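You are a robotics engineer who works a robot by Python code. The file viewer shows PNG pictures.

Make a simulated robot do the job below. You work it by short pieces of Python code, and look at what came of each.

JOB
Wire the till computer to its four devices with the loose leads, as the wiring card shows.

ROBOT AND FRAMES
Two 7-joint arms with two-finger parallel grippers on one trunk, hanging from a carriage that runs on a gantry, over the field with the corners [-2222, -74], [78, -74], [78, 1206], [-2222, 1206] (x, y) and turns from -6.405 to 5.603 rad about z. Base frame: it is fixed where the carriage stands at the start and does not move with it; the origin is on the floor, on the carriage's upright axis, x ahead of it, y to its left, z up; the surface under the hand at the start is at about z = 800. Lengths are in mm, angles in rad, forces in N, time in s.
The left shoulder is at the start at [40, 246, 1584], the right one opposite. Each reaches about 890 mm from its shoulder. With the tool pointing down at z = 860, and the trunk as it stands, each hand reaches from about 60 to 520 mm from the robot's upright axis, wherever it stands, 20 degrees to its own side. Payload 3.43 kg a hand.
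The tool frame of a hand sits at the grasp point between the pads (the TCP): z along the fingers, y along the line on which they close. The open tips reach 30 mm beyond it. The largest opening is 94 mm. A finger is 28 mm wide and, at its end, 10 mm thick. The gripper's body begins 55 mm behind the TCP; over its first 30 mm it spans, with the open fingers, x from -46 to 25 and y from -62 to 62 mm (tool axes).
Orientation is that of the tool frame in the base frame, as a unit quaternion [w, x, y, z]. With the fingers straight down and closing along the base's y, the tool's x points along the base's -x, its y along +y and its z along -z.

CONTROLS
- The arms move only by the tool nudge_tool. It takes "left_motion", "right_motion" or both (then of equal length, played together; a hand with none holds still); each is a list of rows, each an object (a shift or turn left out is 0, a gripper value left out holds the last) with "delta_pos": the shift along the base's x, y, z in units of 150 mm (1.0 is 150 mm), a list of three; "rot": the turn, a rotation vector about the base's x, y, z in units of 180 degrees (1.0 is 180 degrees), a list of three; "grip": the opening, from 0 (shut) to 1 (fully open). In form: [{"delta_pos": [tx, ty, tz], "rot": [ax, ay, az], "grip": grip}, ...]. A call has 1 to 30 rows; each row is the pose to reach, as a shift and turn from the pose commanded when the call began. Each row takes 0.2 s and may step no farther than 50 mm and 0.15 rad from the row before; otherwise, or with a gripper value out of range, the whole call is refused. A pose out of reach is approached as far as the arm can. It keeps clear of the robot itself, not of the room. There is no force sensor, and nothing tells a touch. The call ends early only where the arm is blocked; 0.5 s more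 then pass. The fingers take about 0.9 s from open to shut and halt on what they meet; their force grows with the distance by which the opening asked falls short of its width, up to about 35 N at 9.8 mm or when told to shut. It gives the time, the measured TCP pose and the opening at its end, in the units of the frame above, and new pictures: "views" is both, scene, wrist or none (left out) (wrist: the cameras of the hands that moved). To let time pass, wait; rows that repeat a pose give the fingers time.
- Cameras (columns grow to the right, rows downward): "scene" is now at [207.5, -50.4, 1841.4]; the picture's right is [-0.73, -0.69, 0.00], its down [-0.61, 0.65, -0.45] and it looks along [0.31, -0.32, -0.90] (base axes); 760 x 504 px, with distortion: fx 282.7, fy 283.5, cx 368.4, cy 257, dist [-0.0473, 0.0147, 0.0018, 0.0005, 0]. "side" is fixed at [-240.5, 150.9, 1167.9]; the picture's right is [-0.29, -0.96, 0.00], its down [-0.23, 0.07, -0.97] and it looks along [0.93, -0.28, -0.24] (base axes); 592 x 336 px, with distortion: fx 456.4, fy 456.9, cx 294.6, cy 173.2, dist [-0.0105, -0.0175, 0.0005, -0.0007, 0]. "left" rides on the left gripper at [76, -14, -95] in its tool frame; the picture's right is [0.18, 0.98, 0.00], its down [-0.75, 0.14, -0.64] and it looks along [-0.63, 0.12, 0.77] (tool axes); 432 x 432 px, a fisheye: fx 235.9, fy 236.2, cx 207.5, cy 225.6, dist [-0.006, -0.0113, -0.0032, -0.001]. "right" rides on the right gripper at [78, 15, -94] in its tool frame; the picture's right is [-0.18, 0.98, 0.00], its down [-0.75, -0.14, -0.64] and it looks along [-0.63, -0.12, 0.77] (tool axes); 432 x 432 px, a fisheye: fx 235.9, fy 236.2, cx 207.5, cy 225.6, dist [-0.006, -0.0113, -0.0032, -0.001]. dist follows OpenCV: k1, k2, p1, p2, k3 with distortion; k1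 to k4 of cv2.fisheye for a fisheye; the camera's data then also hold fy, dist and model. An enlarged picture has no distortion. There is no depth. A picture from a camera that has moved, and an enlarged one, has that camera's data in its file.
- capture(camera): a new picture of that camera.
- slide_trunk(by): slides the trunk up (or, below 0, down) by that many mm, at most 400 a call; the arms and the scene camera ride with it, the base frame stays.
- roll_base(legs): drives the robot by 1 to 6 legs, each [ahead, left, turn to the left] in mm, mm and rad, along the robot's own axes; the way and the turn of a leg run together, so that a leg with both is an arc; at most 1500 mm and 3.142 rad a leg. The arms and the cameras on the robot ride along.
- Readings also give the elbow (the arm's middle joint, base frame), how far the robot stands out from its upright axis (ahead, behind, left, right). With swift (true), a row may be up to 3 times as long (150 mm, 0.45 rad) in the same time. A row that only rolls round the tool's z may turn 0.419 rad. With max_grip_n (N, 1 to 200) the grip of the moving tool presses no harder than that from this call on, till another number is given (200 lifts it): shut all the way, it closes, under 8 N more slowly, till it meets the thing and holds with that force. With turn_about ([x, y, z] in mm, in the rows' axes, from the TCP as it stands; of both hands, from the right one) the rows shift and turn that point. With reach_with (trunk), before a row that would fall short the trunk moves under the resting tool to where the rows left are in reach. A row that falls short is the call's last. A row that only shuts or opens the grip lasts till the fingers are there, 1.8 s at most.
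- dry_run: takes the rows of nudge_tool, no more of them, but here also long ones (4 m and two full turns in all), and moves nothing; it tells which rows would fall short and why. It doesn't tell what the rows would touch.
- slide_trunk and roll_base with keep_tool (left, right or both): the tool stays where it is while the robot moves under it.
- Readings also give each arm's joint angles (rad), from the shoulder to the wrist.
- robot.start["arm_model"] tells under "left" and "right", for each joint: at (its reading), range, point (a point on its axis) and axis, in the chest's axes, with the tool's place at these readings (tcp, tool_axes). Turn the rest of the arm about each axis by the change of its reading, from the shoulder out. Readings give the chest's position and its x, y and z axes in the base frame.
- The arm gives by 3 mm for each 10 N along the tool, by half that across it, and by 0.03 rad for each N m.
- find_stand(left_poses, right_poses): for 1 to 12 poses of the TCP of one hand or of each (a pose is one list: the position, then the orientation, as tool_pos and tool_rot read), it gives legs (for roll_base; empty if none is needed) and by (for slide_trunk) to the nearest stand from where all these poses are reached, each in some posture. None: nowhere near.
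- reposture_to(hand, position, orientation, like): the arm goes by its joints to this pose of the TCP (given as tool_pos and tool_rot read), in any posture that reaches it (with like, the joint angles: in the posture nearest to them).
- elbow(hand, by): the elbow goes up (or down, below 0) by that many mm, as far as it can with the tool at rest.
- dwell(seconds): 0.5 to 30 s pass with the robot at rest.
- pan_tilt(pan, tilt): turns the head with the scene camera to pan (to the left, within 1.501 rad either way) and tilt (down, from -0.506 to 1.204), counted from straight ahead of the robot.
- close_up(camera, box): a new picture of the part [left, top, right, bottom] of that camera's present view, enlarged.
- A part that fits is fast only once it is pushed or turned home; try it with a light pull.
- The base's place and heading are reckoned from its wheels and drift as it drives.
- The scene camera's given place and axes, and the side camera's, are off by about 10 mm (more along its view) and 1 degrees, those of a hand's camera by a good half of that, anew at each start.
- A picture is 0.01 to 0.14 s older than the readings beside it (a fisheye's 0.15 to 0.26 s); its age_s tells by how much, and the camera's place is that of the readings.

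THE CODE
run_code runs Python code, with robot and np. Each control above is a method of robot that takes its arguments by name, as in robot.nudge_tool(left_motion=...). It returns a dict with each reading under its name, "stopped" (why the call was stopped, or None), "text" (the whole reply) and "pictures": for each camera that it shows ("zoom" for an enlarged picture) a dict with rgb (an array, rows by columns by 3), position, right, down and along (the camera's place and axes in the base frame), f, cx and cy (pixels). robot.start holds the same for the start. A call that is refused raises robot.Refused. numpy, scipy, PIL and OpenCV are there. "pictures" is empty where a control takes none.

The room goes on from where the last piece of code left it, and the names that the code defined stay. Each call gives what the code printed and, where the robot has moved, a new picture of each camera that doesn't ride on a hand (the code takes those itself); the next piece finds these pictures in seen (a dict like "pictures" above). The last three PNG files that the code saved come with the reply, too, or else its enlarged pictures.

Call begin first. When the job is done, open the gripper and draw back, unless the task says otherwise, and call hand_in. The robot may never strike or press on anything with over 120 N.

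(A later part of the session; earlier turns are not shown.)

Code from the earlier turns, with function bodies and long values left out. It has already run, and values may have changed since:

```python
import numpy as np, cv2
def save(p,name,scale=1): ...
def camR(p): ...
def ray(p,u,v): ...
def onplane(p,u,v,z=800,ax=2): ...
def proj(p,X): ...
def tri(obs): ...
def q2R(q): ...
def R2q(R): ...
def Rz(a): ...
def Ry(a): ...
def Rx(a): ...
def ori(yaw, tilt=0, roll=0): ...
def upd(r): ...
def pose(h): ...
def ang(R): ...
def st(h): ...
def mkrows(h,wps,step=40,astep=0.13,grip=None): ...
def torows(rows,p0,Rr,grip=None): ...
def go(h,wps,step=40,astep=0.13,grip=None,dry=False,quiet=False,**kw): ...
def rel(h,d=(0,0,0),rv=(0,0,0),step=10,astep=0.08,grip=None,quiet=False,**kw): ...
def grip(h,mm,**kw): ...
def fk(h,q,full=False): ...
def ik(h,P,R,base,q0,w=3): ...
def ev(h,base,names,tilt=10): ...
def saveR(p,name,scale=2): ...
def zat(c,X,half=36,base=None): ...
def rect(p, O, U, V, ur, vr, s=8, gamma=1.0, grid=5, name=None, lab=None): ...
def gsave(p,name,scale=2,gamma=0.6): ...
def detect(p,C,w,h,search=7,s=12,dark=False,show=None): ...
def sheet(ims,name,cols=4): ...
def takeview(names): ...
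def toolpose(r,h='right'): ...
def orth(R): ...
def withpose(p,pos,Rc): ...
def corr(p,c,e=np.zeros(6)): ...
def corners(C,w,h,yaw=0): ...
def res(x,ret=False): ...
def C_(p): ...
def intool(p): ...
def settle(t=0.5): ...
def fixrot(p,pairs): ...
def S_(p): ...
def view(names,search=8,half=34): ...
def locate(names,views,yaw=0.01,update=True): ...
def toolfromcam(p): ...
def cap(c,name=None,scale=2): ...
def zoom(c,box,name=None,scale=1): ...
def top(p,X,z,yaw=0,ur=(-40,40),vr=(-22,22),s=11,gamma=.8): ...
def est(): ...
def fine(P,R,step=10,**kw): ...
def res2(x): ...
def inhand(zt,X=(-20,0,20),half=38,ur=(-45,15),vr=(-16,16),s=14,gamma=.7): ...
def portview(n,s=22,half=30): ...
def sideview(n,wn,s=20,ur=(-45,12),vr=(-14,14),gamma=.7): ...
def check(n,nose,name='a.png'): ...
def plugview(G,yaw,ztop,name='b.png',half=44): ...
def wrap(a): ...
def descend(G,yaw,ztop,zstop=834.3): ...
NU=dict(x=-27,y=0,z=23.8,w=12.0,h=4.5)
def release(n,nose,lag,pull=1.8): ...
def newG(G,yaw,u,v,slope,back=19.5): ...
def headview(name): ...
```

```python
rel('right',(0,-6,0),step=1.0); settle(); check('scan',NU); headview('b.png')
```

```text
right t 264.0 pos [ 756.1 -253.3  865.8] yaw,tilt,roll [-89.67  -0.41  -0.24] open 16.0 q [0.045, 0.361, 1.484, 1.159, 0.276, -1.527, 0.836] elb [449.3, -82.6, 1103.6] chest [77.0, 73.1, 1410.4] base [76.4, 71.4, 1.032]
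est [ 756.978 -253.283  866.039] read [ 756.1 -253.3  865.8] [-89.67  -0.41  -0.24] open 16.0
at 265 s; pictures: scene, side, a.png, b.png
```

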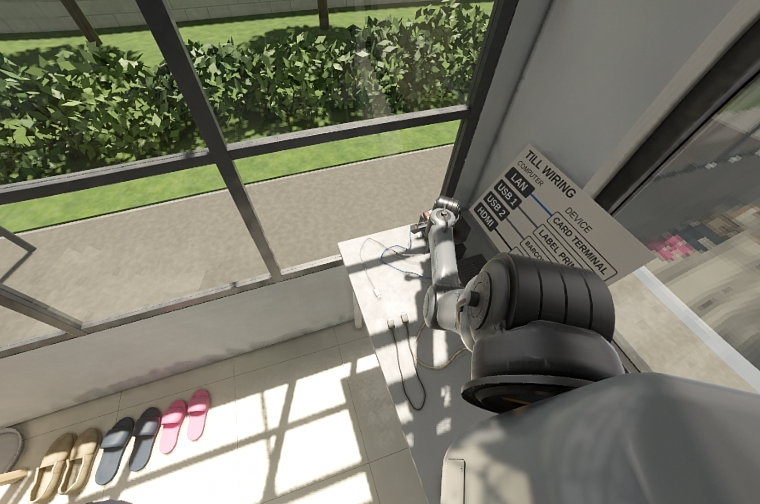

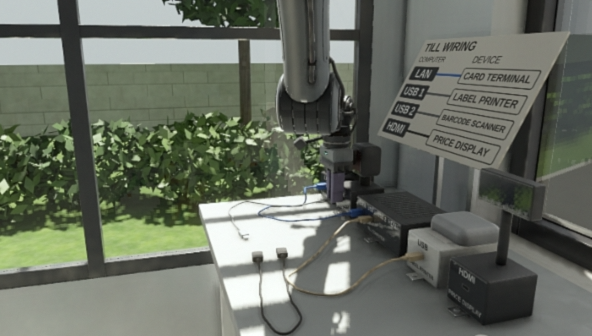

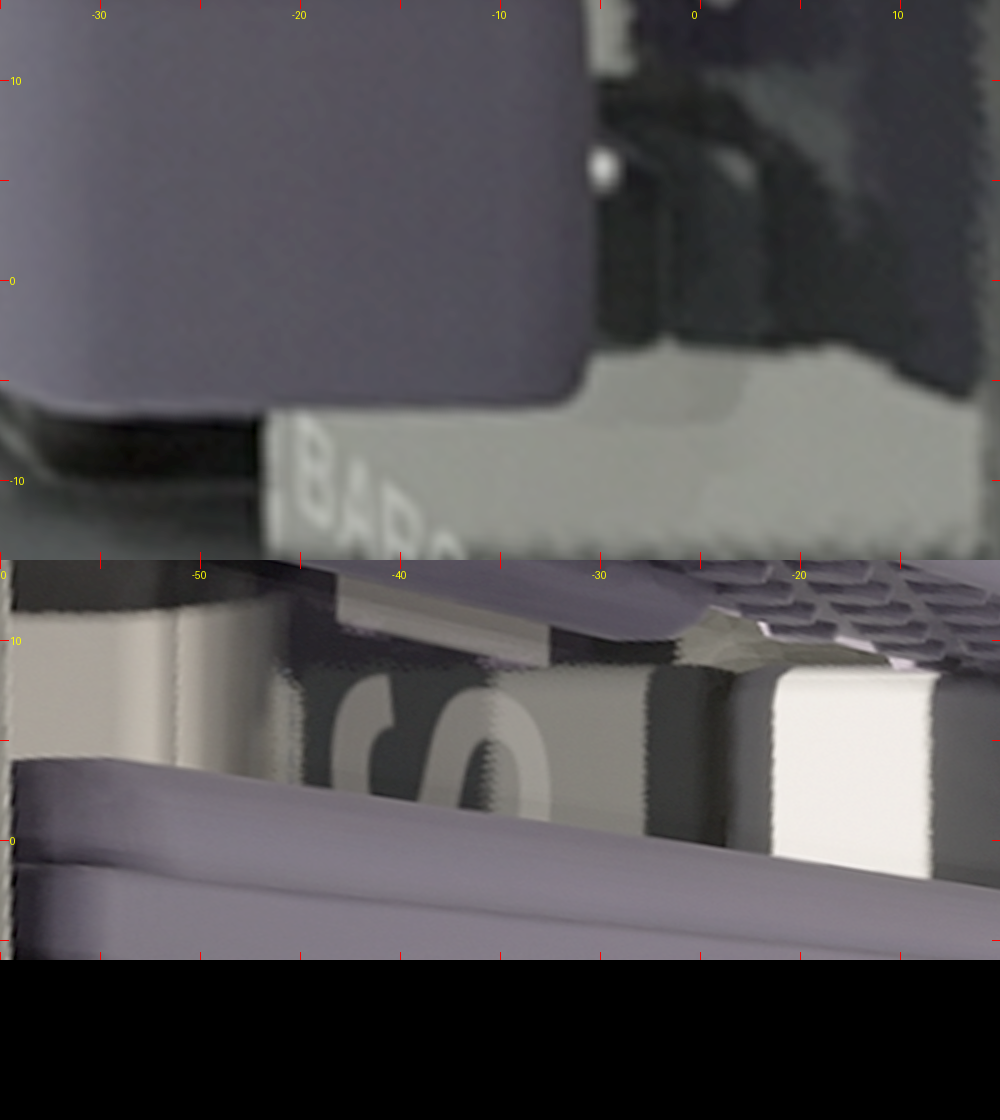

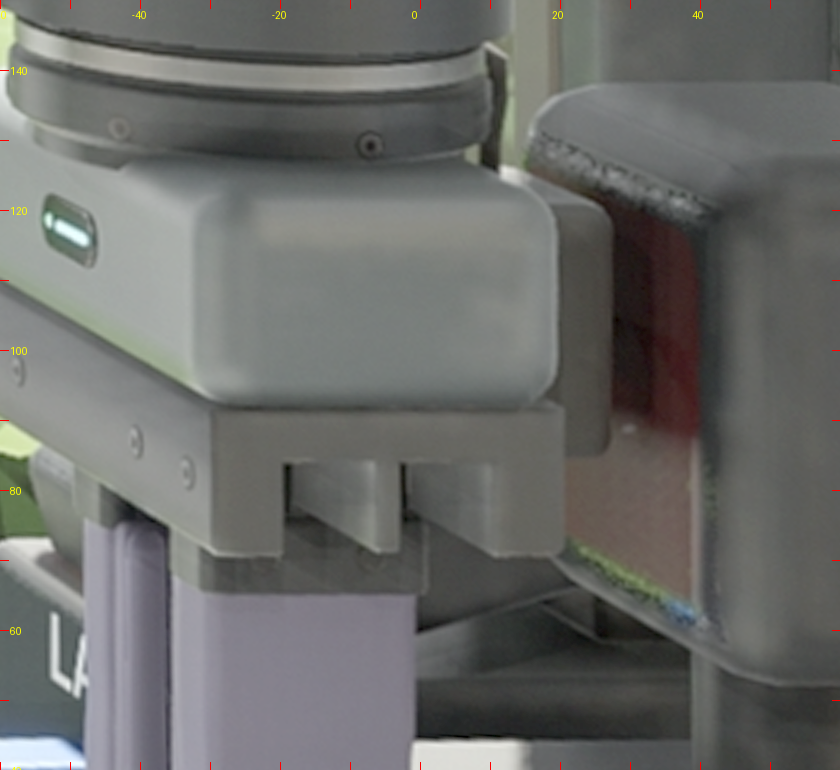

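```python
release('scan',NU,6.3)
go('right',[((720,-100,915),ori(-130,0)),((682,-8,872),ori(-176,0))],step=30); settle()
G=np.array([682,-8,830.]); plugview(G,-176,808.6); cap('right','a.png');
```

```text
under pull [ 756.281 -252.9    865.438]
right t 268.0 pos [ 757.4 -253.6  865.9] yaw,tilt,roll [-89.68   0.32  -0.16] open 32.7 q [0.044, 0.356, 1.47, 1.164, 0.283, -1.52, 0.843] elb [444.9, -84.5, 1105.0] chest [78.1, 69.5, 1410.4] base [76.4, 71.3, 1.032]
right t 271.4 pos [ 757.8 -195.   915.5] yaw,tilt,roll [-89.68   0.32  -0.16] open 32.7 q [0.021, 0.274, 1.304, 1.419, 0.367, -1.698, 0.925] elb [422.7, -73.7, 1094.9] chest [78.1, 69.5, 1410.4] base [76.4, 71.3, 1.032]
right t 274.9 pos [680.7  -7.7 872. ] yaw,tilt,roll [-176.22    0.01    0.23] open 32.7 q [-0.037, 0.098, 0.703, 1.571, 1.204, -1.67, 2.204] elb [360.6, -38.2, 1071.7] chest [78.1, 69.6, 1410.4] base [76.4, 71.4, 1.032]
est [680.704  -8.22  871.577]
at 275 s; pictures: scene, side, c.png, b.png, a.png
```

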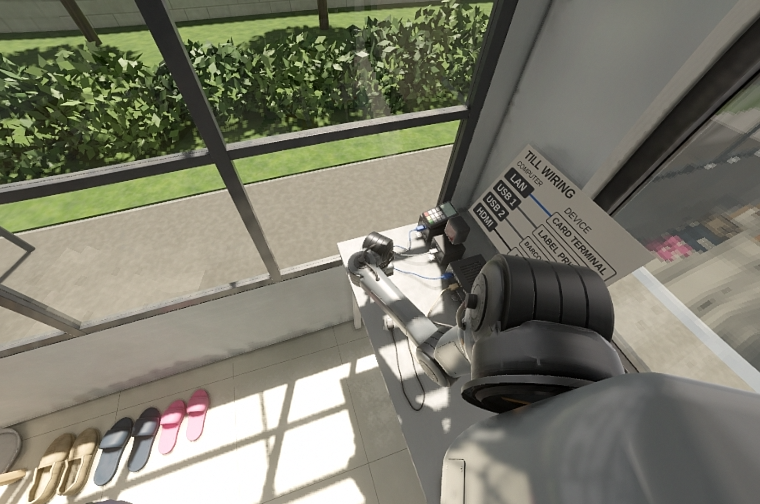

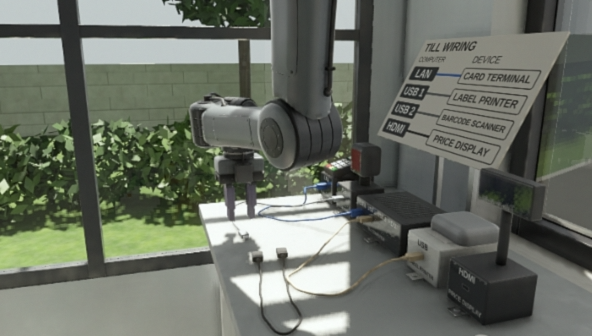

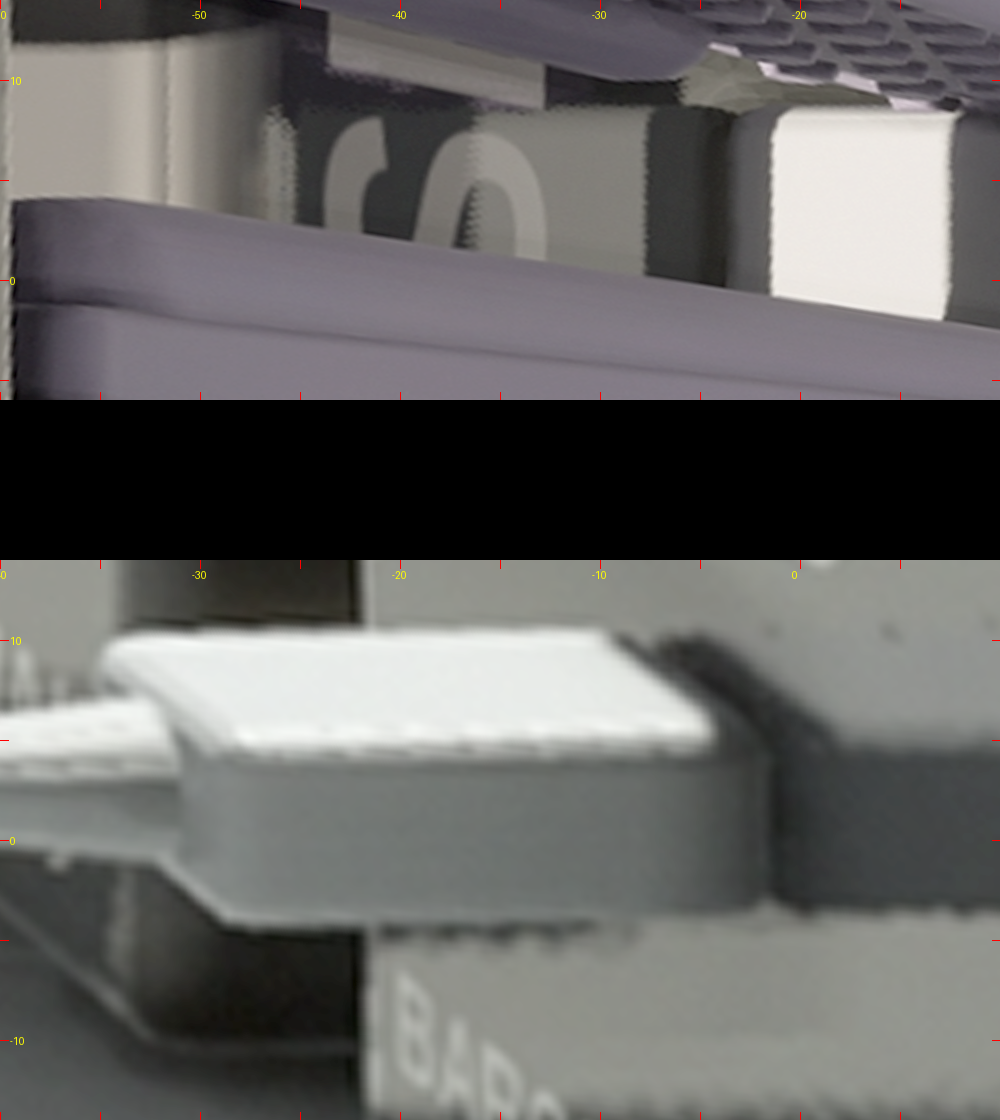

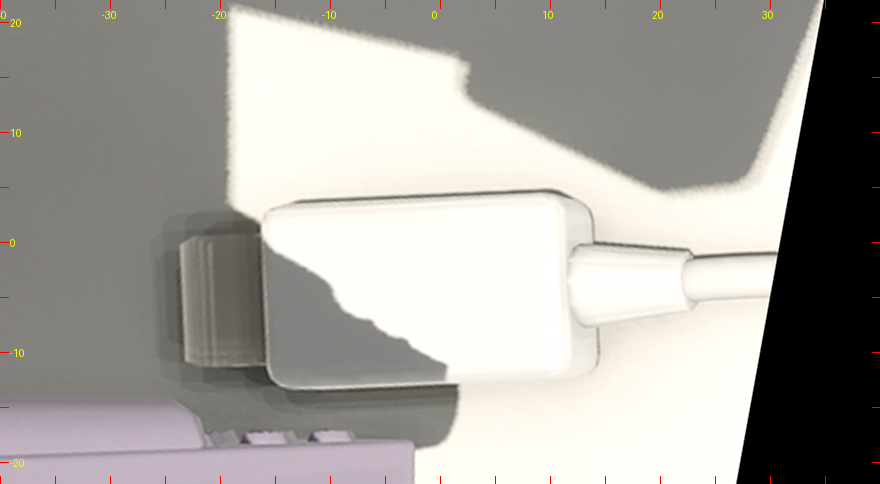

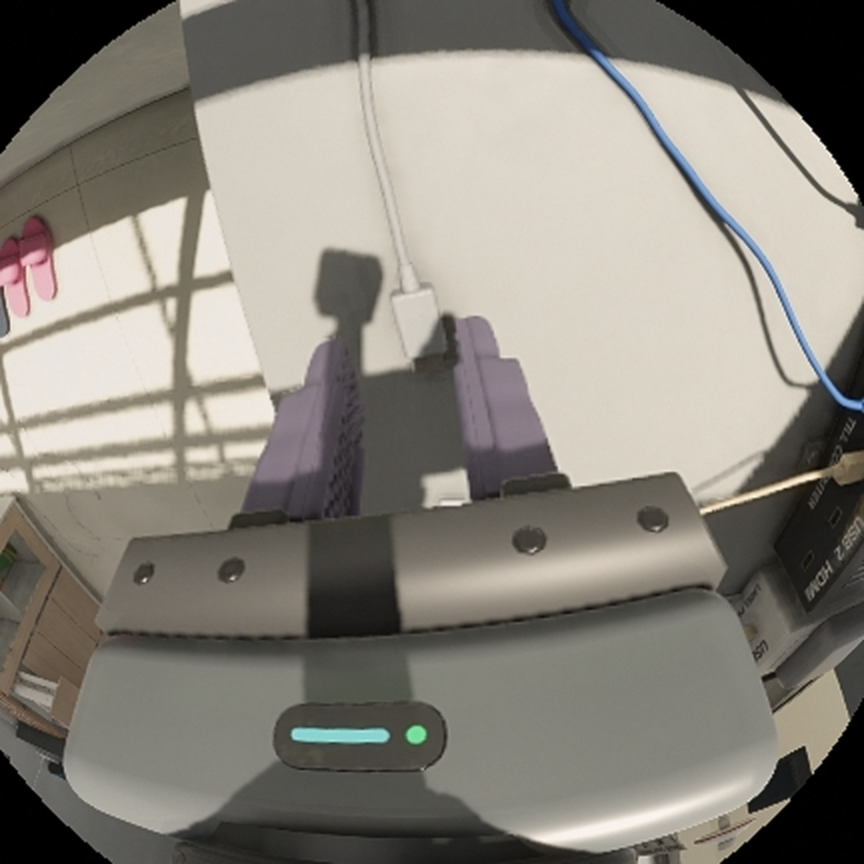

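```python
G,gy=newG(G,-176,-15.9,-5.0,2.4); descend(G,gy,808.6);
```

```text
G [685.866 -11.923 830.   ] -173.6
right t 277.7 pos [685.5 -10.9 835.2] yaw,tilt,roll [-173.7    -0.25   -0.33] open 32.7 q [0.101, 0.002, 0.92, 1.466, 1.019, -1.484, 2.135] elb [357.1, 11.8, 1075.3] chest [78.2, 69.7, 1410.2] base [76.4, 71.3, 1.032]
z mid 854.9087445693888
est [685.167 -11.319 834.761]
at 278 s; pictures: scene, side, b.png
```

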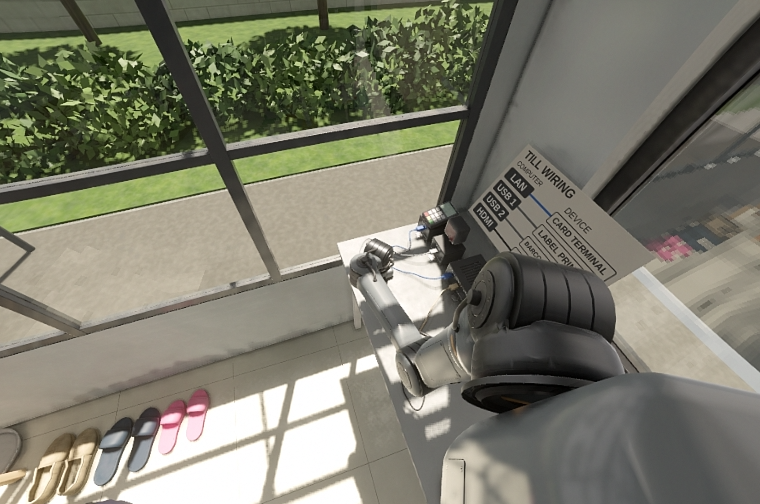

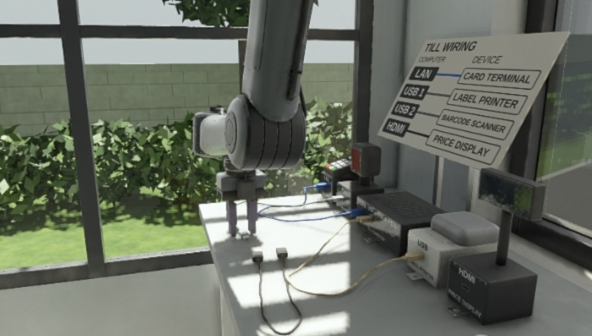

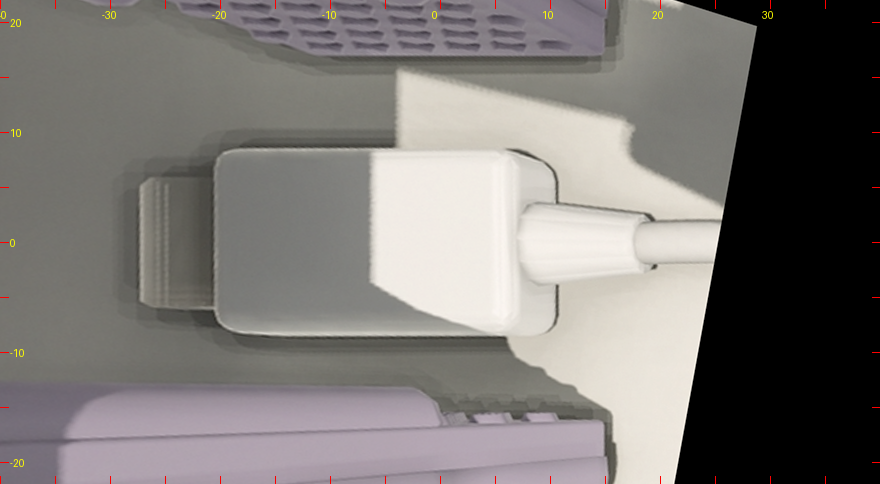

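```python
rel('right',(0.3,-0.3,-4.5),step=2.5,quiet=True); grip('right',0); settle(); print(est()[0])
NU['x']=-28.8; NU['z']=24.0
n0,i1=inhand(NU['z'])
rel('right',(0,0,45),step=9,quiet=True)
go('right',[((650,-70,905),ori(-145)),((590,-160,905),ori(-100)),((557,-215,890),ori(-90)),((555.7,-225,866),ori(-90))],step=15,astep=0.08); settle()
n1,i2=inhand(NU['z']); sheet([i1,i2],'b.png',1)
fine((555.7,-235,865.2),ori(-90)); cap('right','c.png'); check('pc_usb2',NU)
```

```text
right t 279.5 pos [686.4 -12.1 831.1] yaw,tilt,roll [-173.7    -0.13   -0.22] open 15.7 q [0.113, -0.005, 0.939, 1.45, 1.005, -1.463, 2.129] elb [359.3, 13.9, 1076.9] chest [78.1, 69.5, 1410.2] base [76.4, 71.3, 1.032]
[687.382 -12.837 830.75 ]
right t 287.1 pos [ 555.7 -225.   866.3] yaw,tilt,roll [-90.16   0.16   0.16] open 15.7 q [-0.017, -0.197, 1.583, 1.808, 0.534, -1.611, 0.494] elb [276.4, -7.5, 1073.0] chest [78.1, 69.6, 1410.2] base [76.4, 71.3, 1.032]
at [ 556.348 -235.061  864.1  ] [-89.66   0.16  -0.29] err [ 0.648 -0.061 -1.1  ] open 15.7
est [ 556.348 -235.061  864.1  ] read [ 556.2 -234.4  864.3] [-89.68   0.08  -0.24] open 15.7
at 289 s; pictures: scene, side, b.png, c.png, a.png
```

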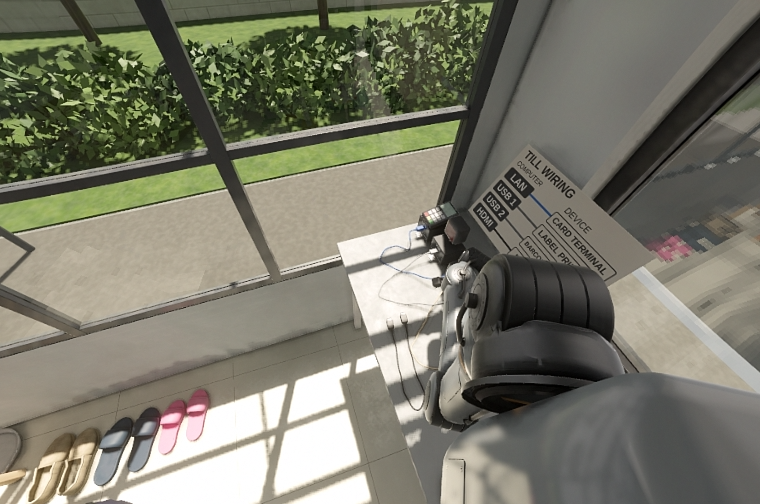

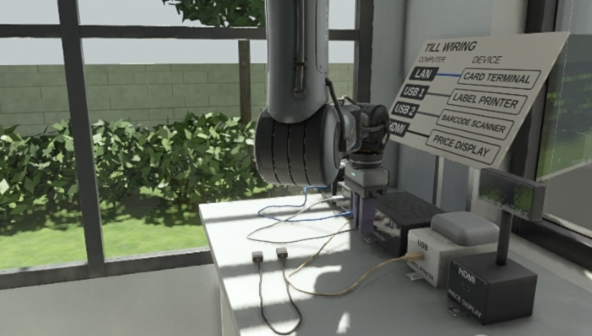

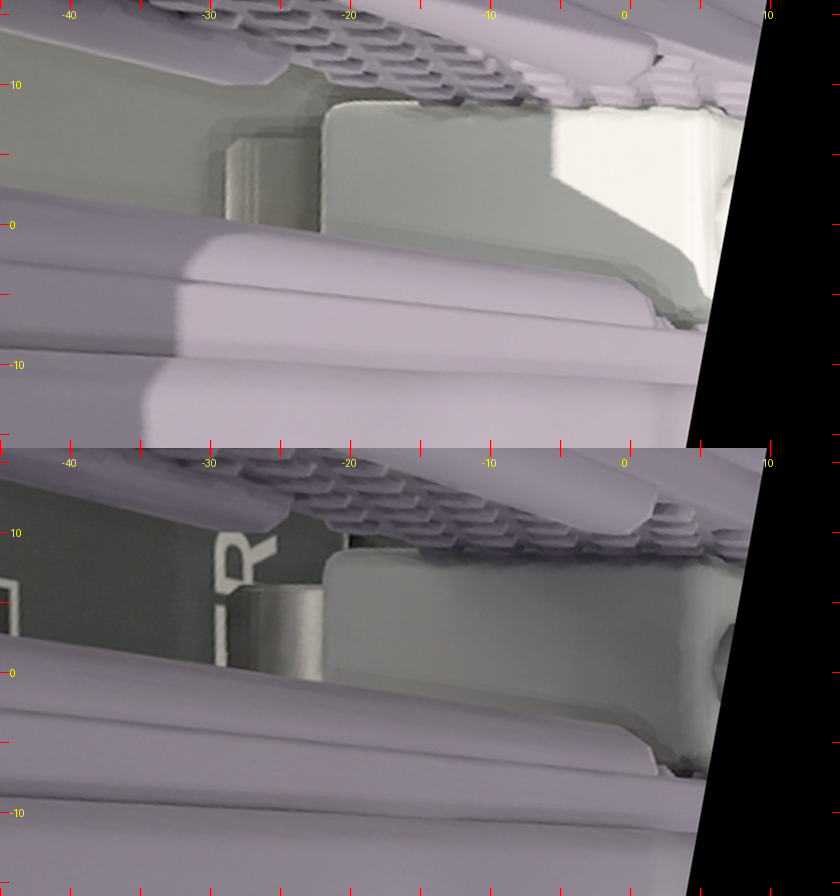

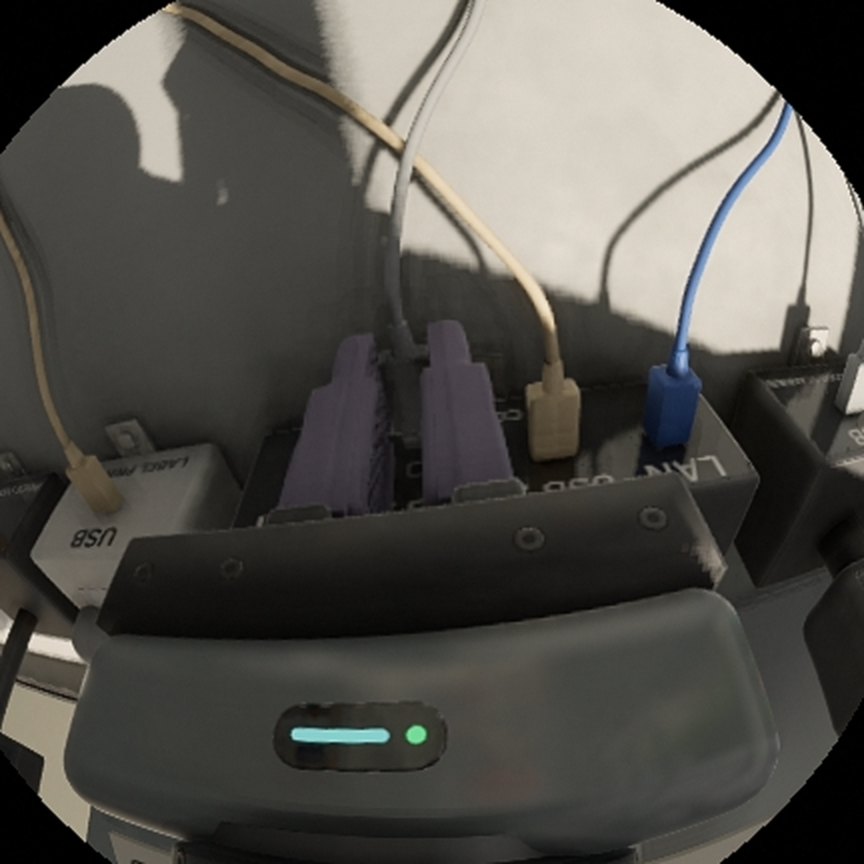

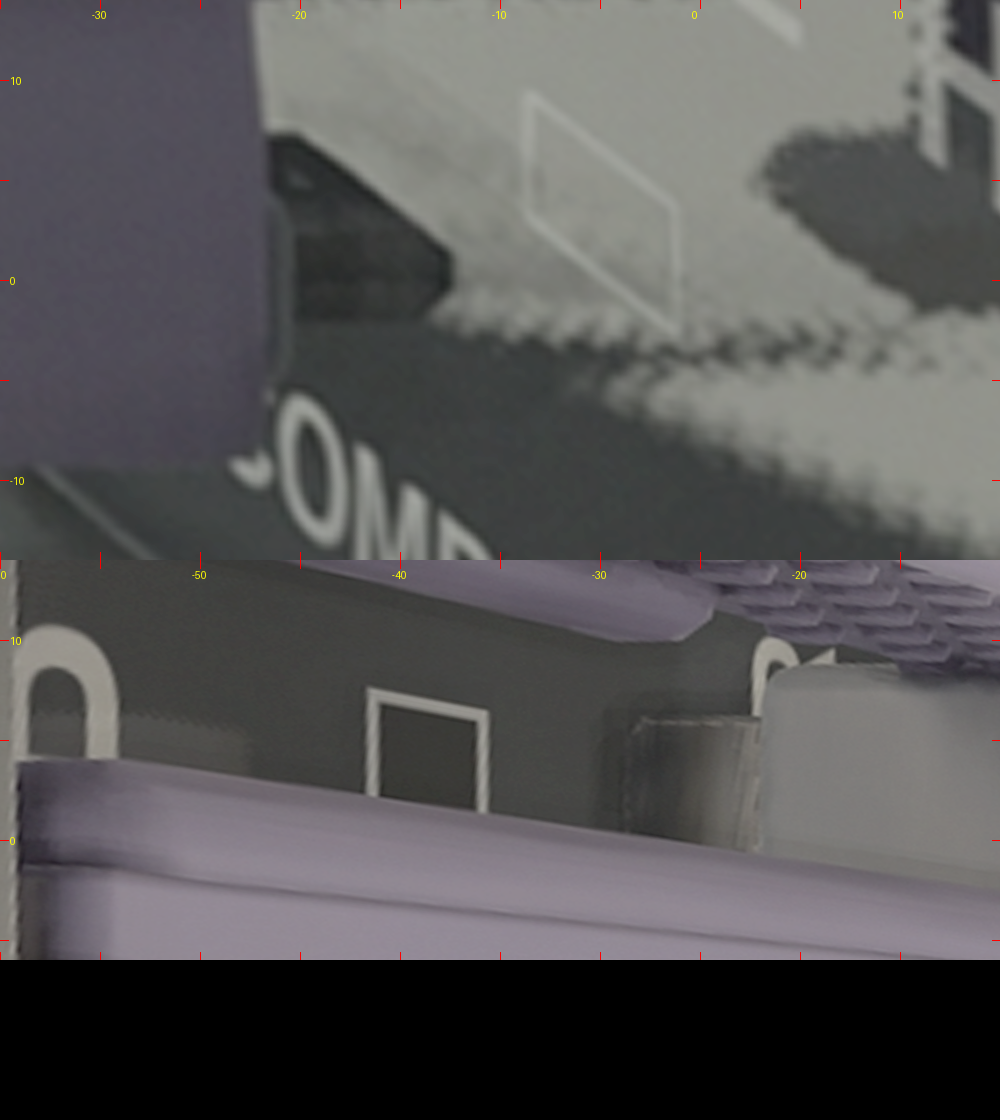

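```python
rel('right',(0,-8.8,0.6),step=3); settle(); check('pc_usb2',NU)
```

```text
right t 289.9 pos [ 555.9 -244.8  865.6] yaw,tilt,roll [-89.68   0.08  -0.24] open 15.7 q [-0.019, -0.162, 1.627, 1.773, 0.517, -1.621, 0.459] elb [284.2, -15.7, 1069.8] chest [78.1, 69.6, 1410.2] base [76.4, 71.3, 1.032]
est [ 555.714 -244.209  864.994] read [ 556.1 -244.7  865.6] [-89.68   0.08  -0.24] open 15.7
at 290 s; pictures: scene, side, a.png
```

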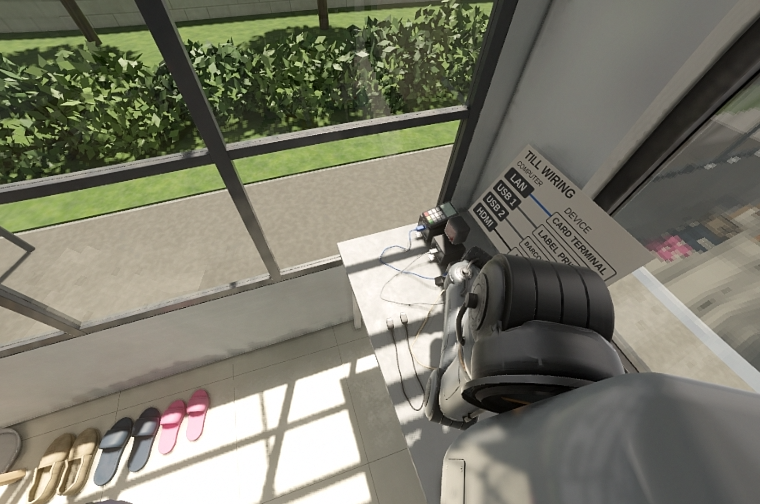

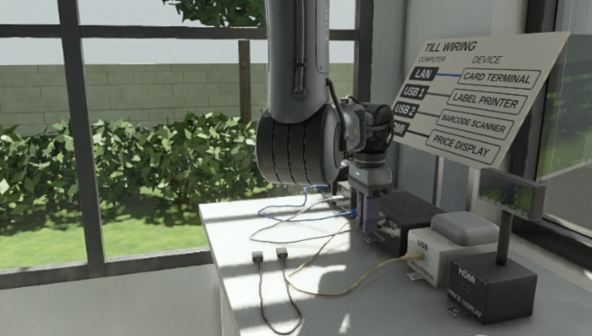

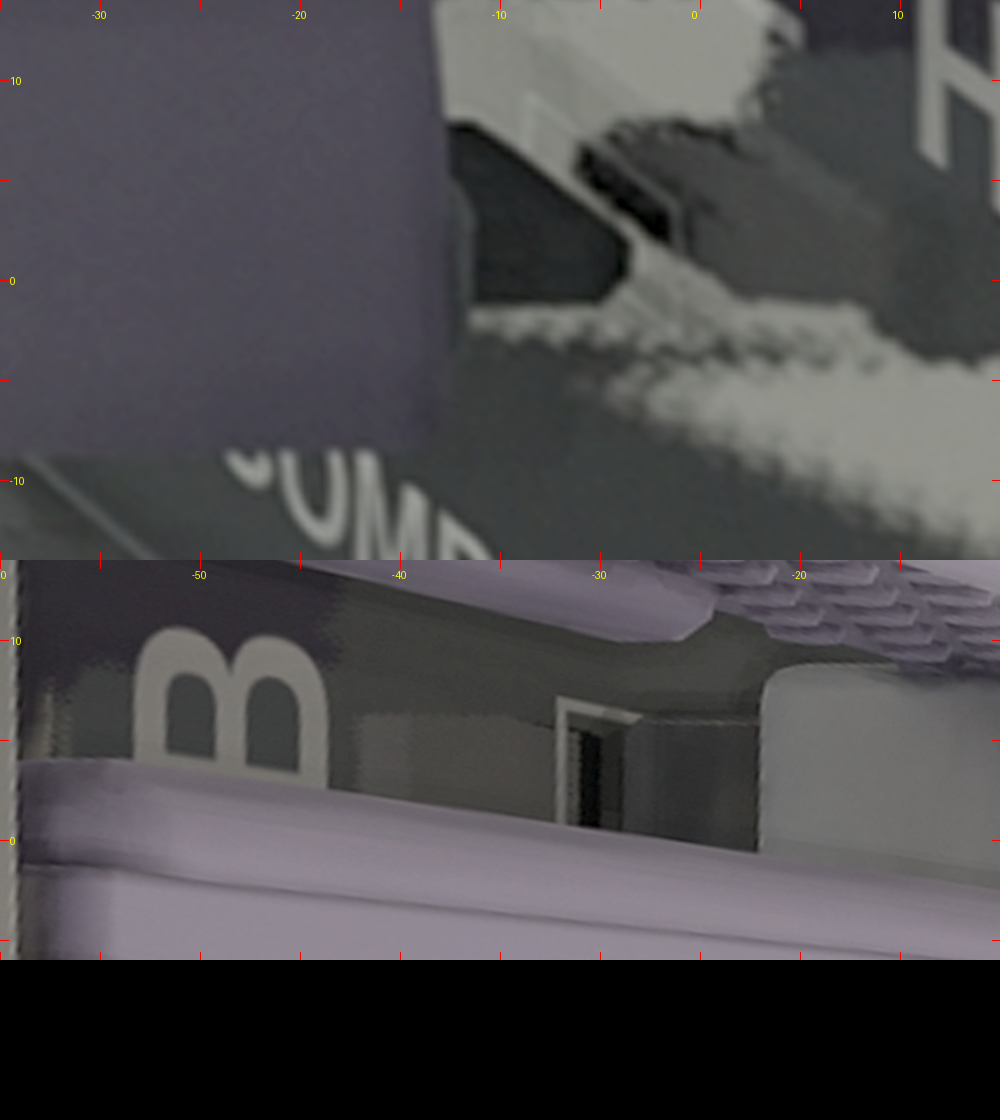

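```python
rel('right',(0.35,0,-0.15),quiet=True); rel('right',(0,-10,0),step=1.2); settle(0.5); check('pc_usb2',NU,'b.png'); rel('right',(0,-7,0),step=1.0); settle(); check('pc_usb2',NU)
```

```text
right t 292.8 pos [ 555.  -250.5  864.9] yaw,tilt,roll [-89.67  -0.49  -0.48] open 15.7 q [-0.016, -0.143, 1.649, 1.756, 0.51, -1.63, 0.445] elb [291.8, -17.0, 1069.0] chest [77.3, 72.2, 1411.0] base [76.4, 71.4, 1.032]
est [ 555.342 -249.955  865.196] read [ 555.  -250.5  864.9] [-89.67  -0.49  -0.48] open 15.7
right t 294.9 pos [ 556.3 -255.7  866.7] yaw,tilt,roll [-89.51  -0.73  -0.4 ] open 15.7 q [-0.014, -0.131, 1.667, 1.744, 0.503, -1.634, 0.431] elb [292.5, -18.5, 1072.7] chest [77.4, 72.5, 1411.0] base [76.4, 71.4, 1.032]
est [ 556.167 -255.942  866.092] read [ 556.3 -255.7  866.7] [-89.51  -0.73  -0.4 ] open 15.7
at 295 s; pictures: scene, side, b.png, a.png
```

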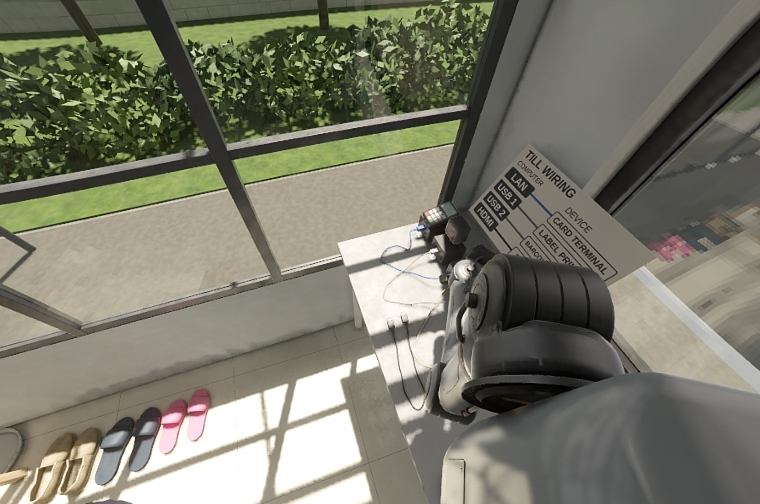

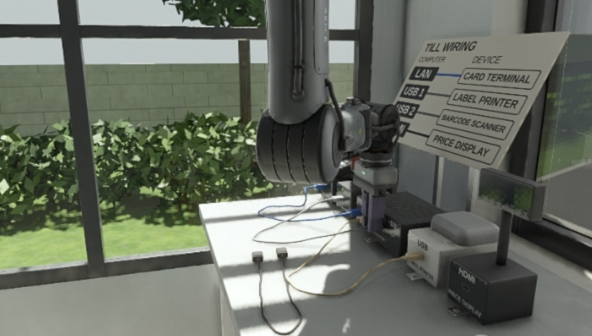

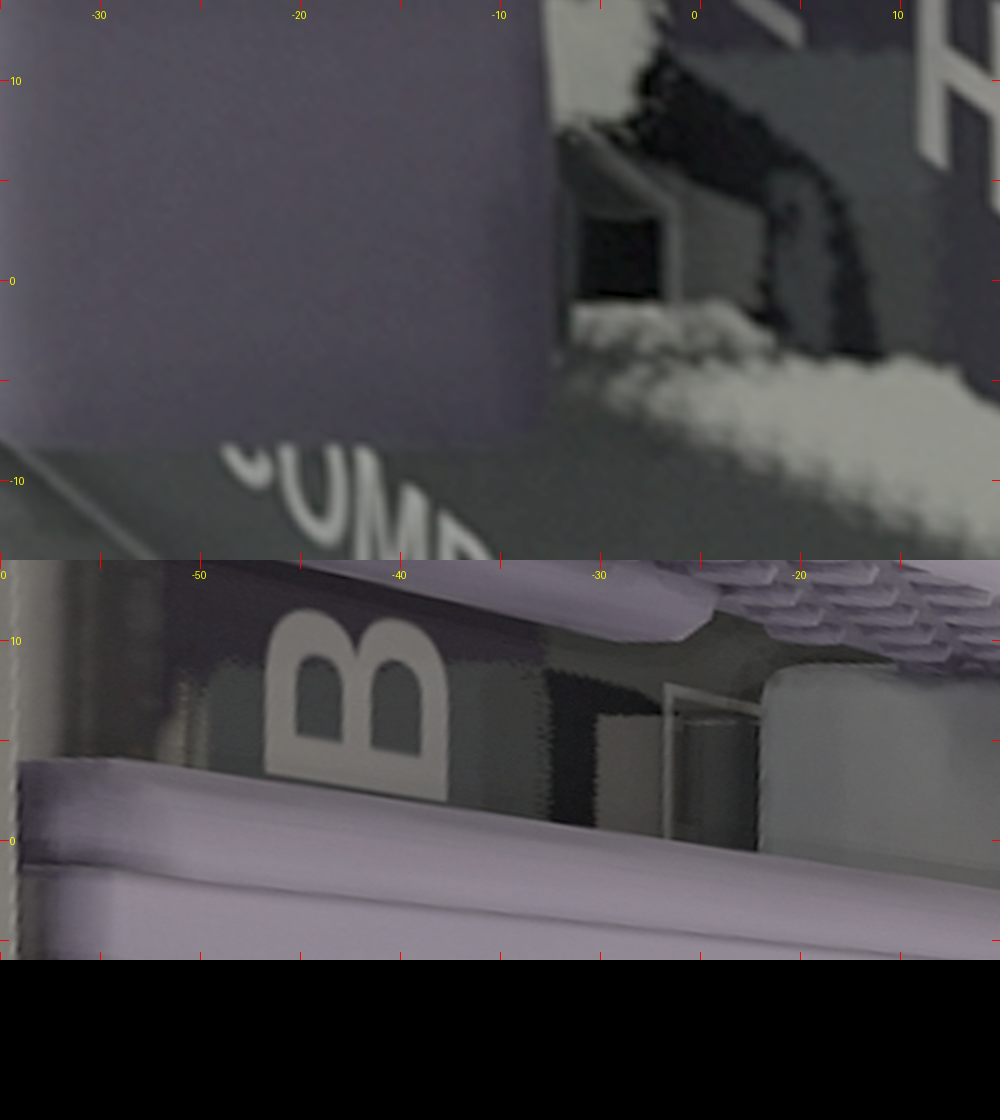

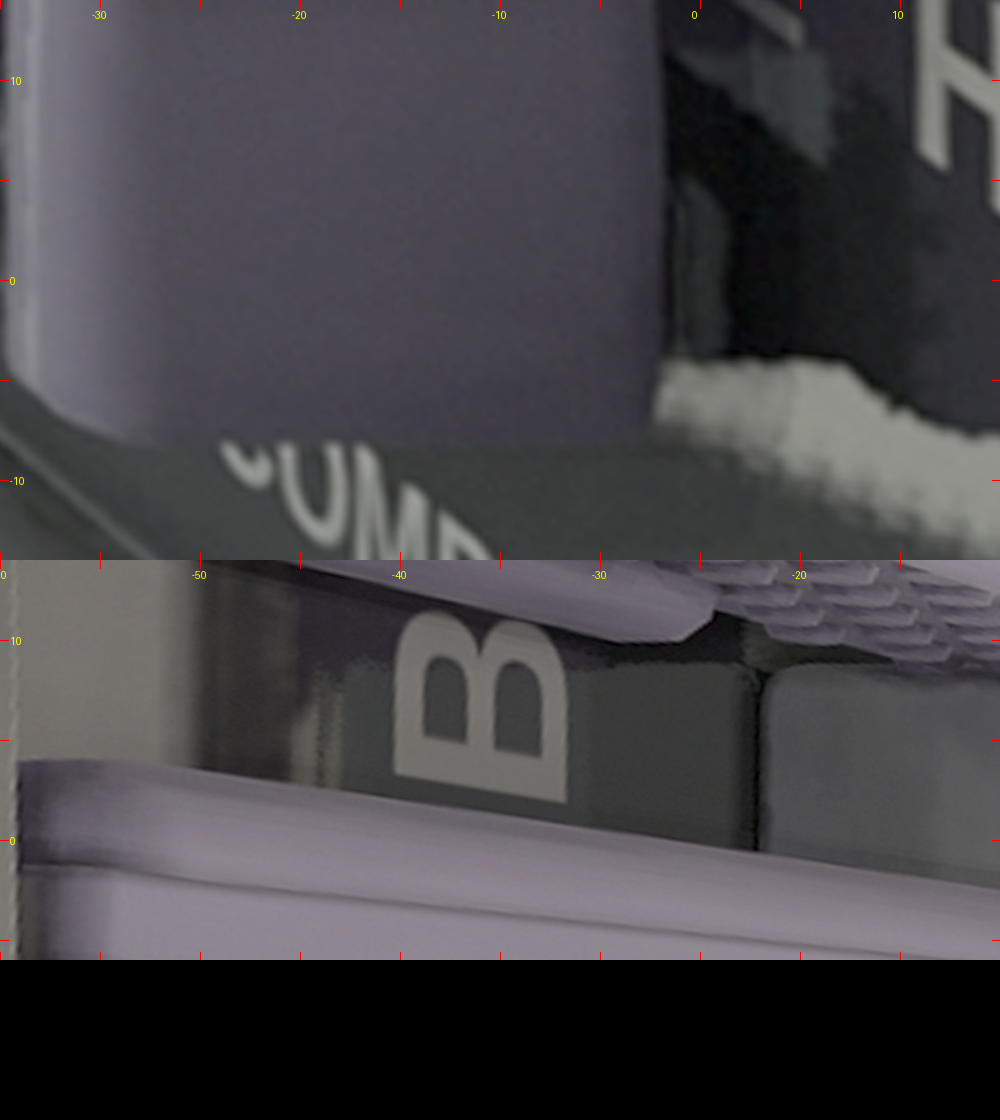

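```python
release('pc_usb2',NU,6.2)
go('right',[((610,-150,915),ori(-90))],step=25)
r=upd(robot.slide_trunk(by=80)); st('right')
go('right',[((590,-140,940),ori(-90))],step=25)
r=upd(robot.roll_base(legs=[[60*np.sin(1.032),60*np.cos(1.032),0],[0,0,-1.032]],keep_tool='right')); st('right'); st('left')
upd(robot.pan_tilt(pan=-0.6,tilt=1.1));
grip('right',38)
go('right',[((560,-90,900),ori(-40,0)),((555,-60,872),ori(0,0))],step=30); settle()
G=np.array([555,-60,830.]); plugview(G,0,809.5); cap('right','a.png');
```

```text
under pull [ 556.296 -255.453  865.928]
right t 298.5 pos [ 556.2 -255.5  866.4] yaw,tilt,roll [-89.6    0.08  -0.24] open 32.7 q [-0.016, -0.141, 1.655, 1.751, 0.51, -1.621, 0.442] elb [292.4, -18.0, 1070.9] chest [78.0, 70.1, 1410.2] base [76.4, 71.3, 1.032]
right t 301.8 pos [ 556.9 -196.9  916. ] yaw,tilt,roll [-89.68   0.08  -0.24] open 32.7 q [-0.143, -0.239, 1.407, 1.99, 0.546, -1.761, 0.654] elb [242.8, -32.9, 1077.4] chest [78.1, 70.1, 1410.2] base [76.4, 71.3, 1.032]
right t 303.4 pos [ 608.6 -149.2  914.1] yaw,tilt,roll [-90.24  -0.24   0.24] open 32.7 q [-0.154, -0.145, 1.223, 1.925, 0.553, -1.761, 0.841] elb [272.8, -45.9, 1074.2] chest [77.9, 70.1, 1410.2] base [76.4, 71.3, 1.032]
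right t 304.9 pos [ 608.4 -150.6  994.5] yaw,tilt,roll [-90.24  -0.24   0.24] open 32.7 q [-0.155, -0.143, 1.222, 1.925, 0.567, -1.761, 0.831] elb [271.1, -45.8, 1155.2] chest [77.8, 71.0, 1489.0] base [76.4, 71.3, 1.032]
right t 306.0 pos [ 591.2 -138.2  939.7] yaw,tilt,roll [-90.08   0.    -0.16] open 32.7 q [-0.086, -0.22, 1.265, 1.822, 0.569, -1.595, 0.768] elb [259.0, -15.6, 1153.5] chest [78.0, 71.0, 1489.1] base [76.4, 71.3, 1.032]
right t 316.2 pos [ 589.8 -137.7  939.5] yaw,tilt,roll [-89.84   0.16  -0.32] open 32.7 q [0.274, -0.017, -0.017, 1.264, 0.508, -1.539, 1.087] elb [236.7, -110.7, 1170.2] chest [77.1, 129.6, 1490.8] base [76.6, 125.9, -0.001]
left t 316.2 pos [ 676.7  257.7 1083.1] yaw,tilt,roll [ 0.34 -0.    0.  ] open 93.7 q [0.574, -0.119, -0.169, 1.201, -0.033, -1.787, 0.239] elb [321.9, 330.9, 1225.6] chest [77.1, 129.6, 1490.8] base [76.6, 125.9, -0.001]
right t 318.4 pos [ 589.8 -137.6  939.4] yaw,tilt,roll [-89.84   0.16  -0.32] open 37.8 q [0.274, -0.017, -0.017, 1.264, 0.508, -1.539, 1.087] elb [236.7, -110.7, 1170.2] chest [77.1, 129.5, 1490.8] base [76.6, 125.9, -0.001]
right t 321.5 pos [553.9 -59.7 872.5] yaw,tilt,roll [ 0.34 -0.   -0.11] open 37.8 q [0.188, 0.012, -0.133, 1.189, -0.175, -1.372, 0.3] elb [213.2, -114.9, 1164.2] chest [77.1, 129.5, 1490.8] base [76.6, 125.9, -0.001]
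est [554.613 -61.007 872.627]
at 322 s; pictures: scene, side, c.png, b.png, a.png
```

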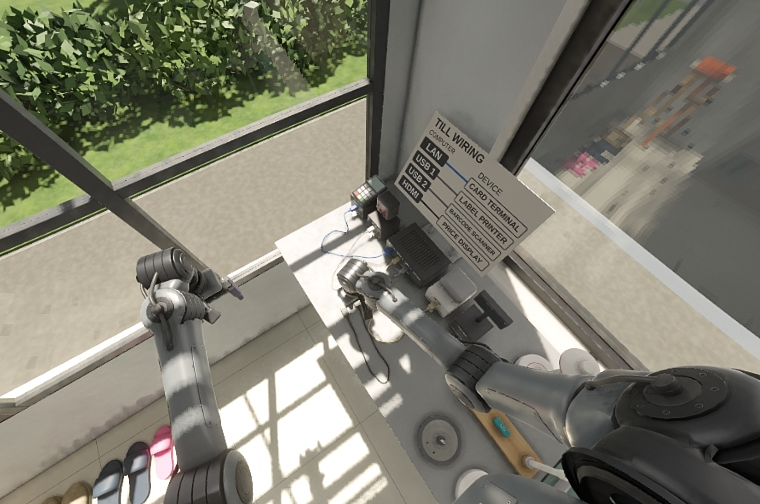

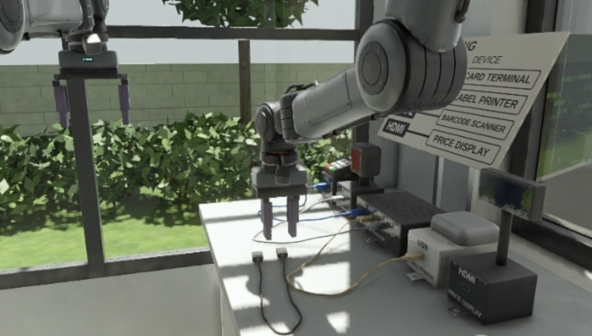

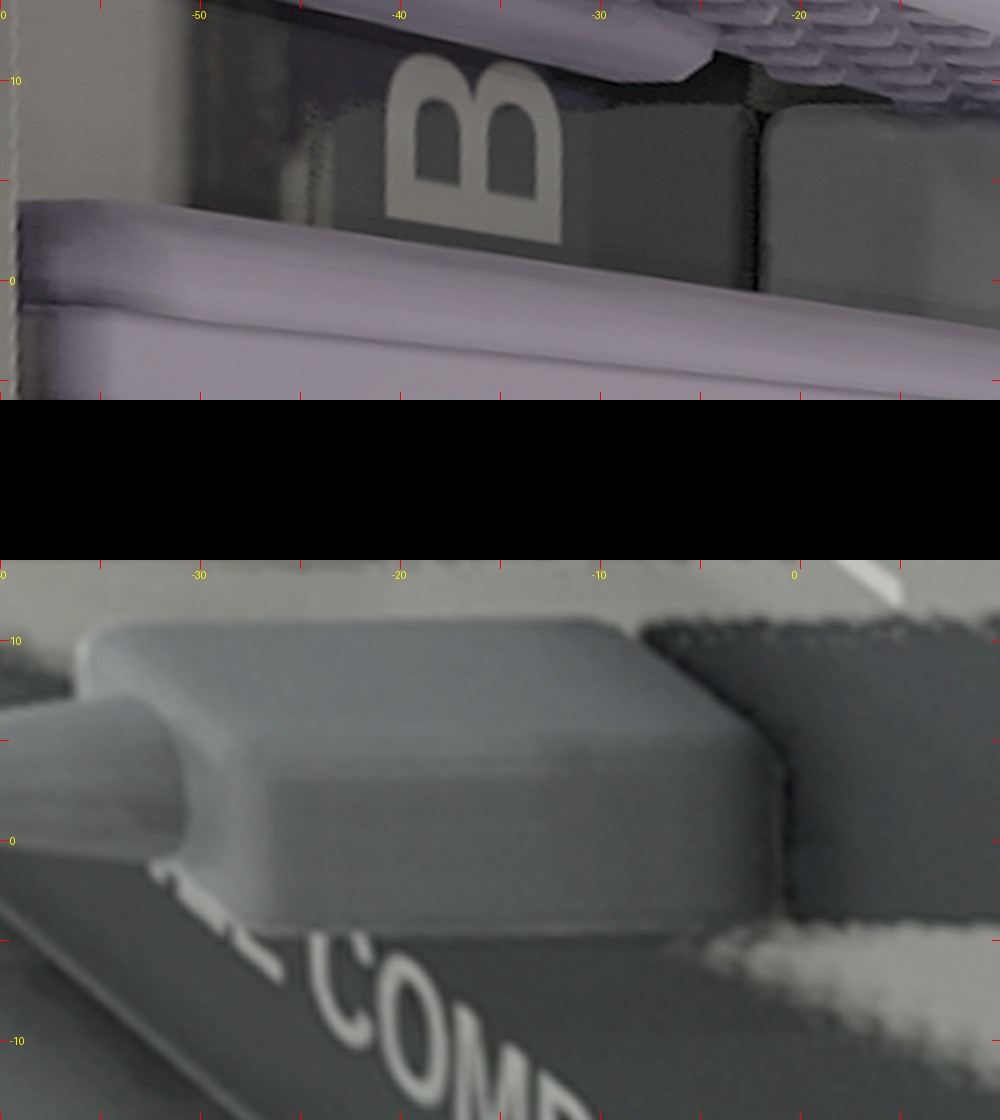

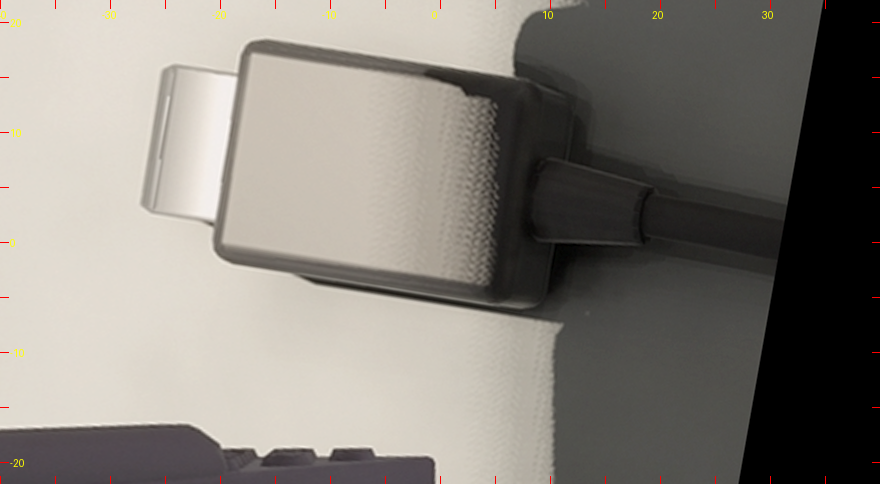

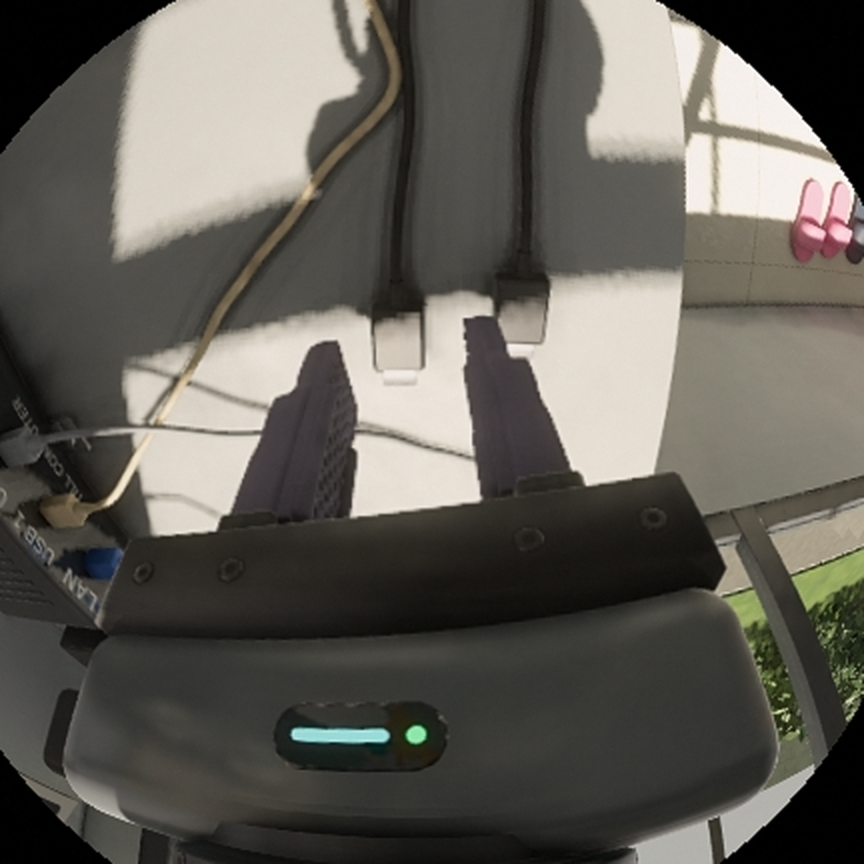

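```python
G,gy=newG(G,0,-19.3,8.6,-8.15); descend(G,gy,809.7);
```

```text
G [554.997 -65.836 830.   ] -8.15
right t 324.0 pos [556.  -65.5 834.4] yaw,tilt,roll [-8.15 -0.02  0.23] open 37.8 q [0.232, -0.002, -0.122, 1.019, -0.098, -1.246, 0.361] elb [227.5, -113.5, 1166.2] chest [77.1, 129.5, 1490.8] base [76.6, 125.9, -0.001]
z mid 855.2530442600622
est [556.259 -65.79  834.844]
at 325 s; pictures: scene, side, b.png
```

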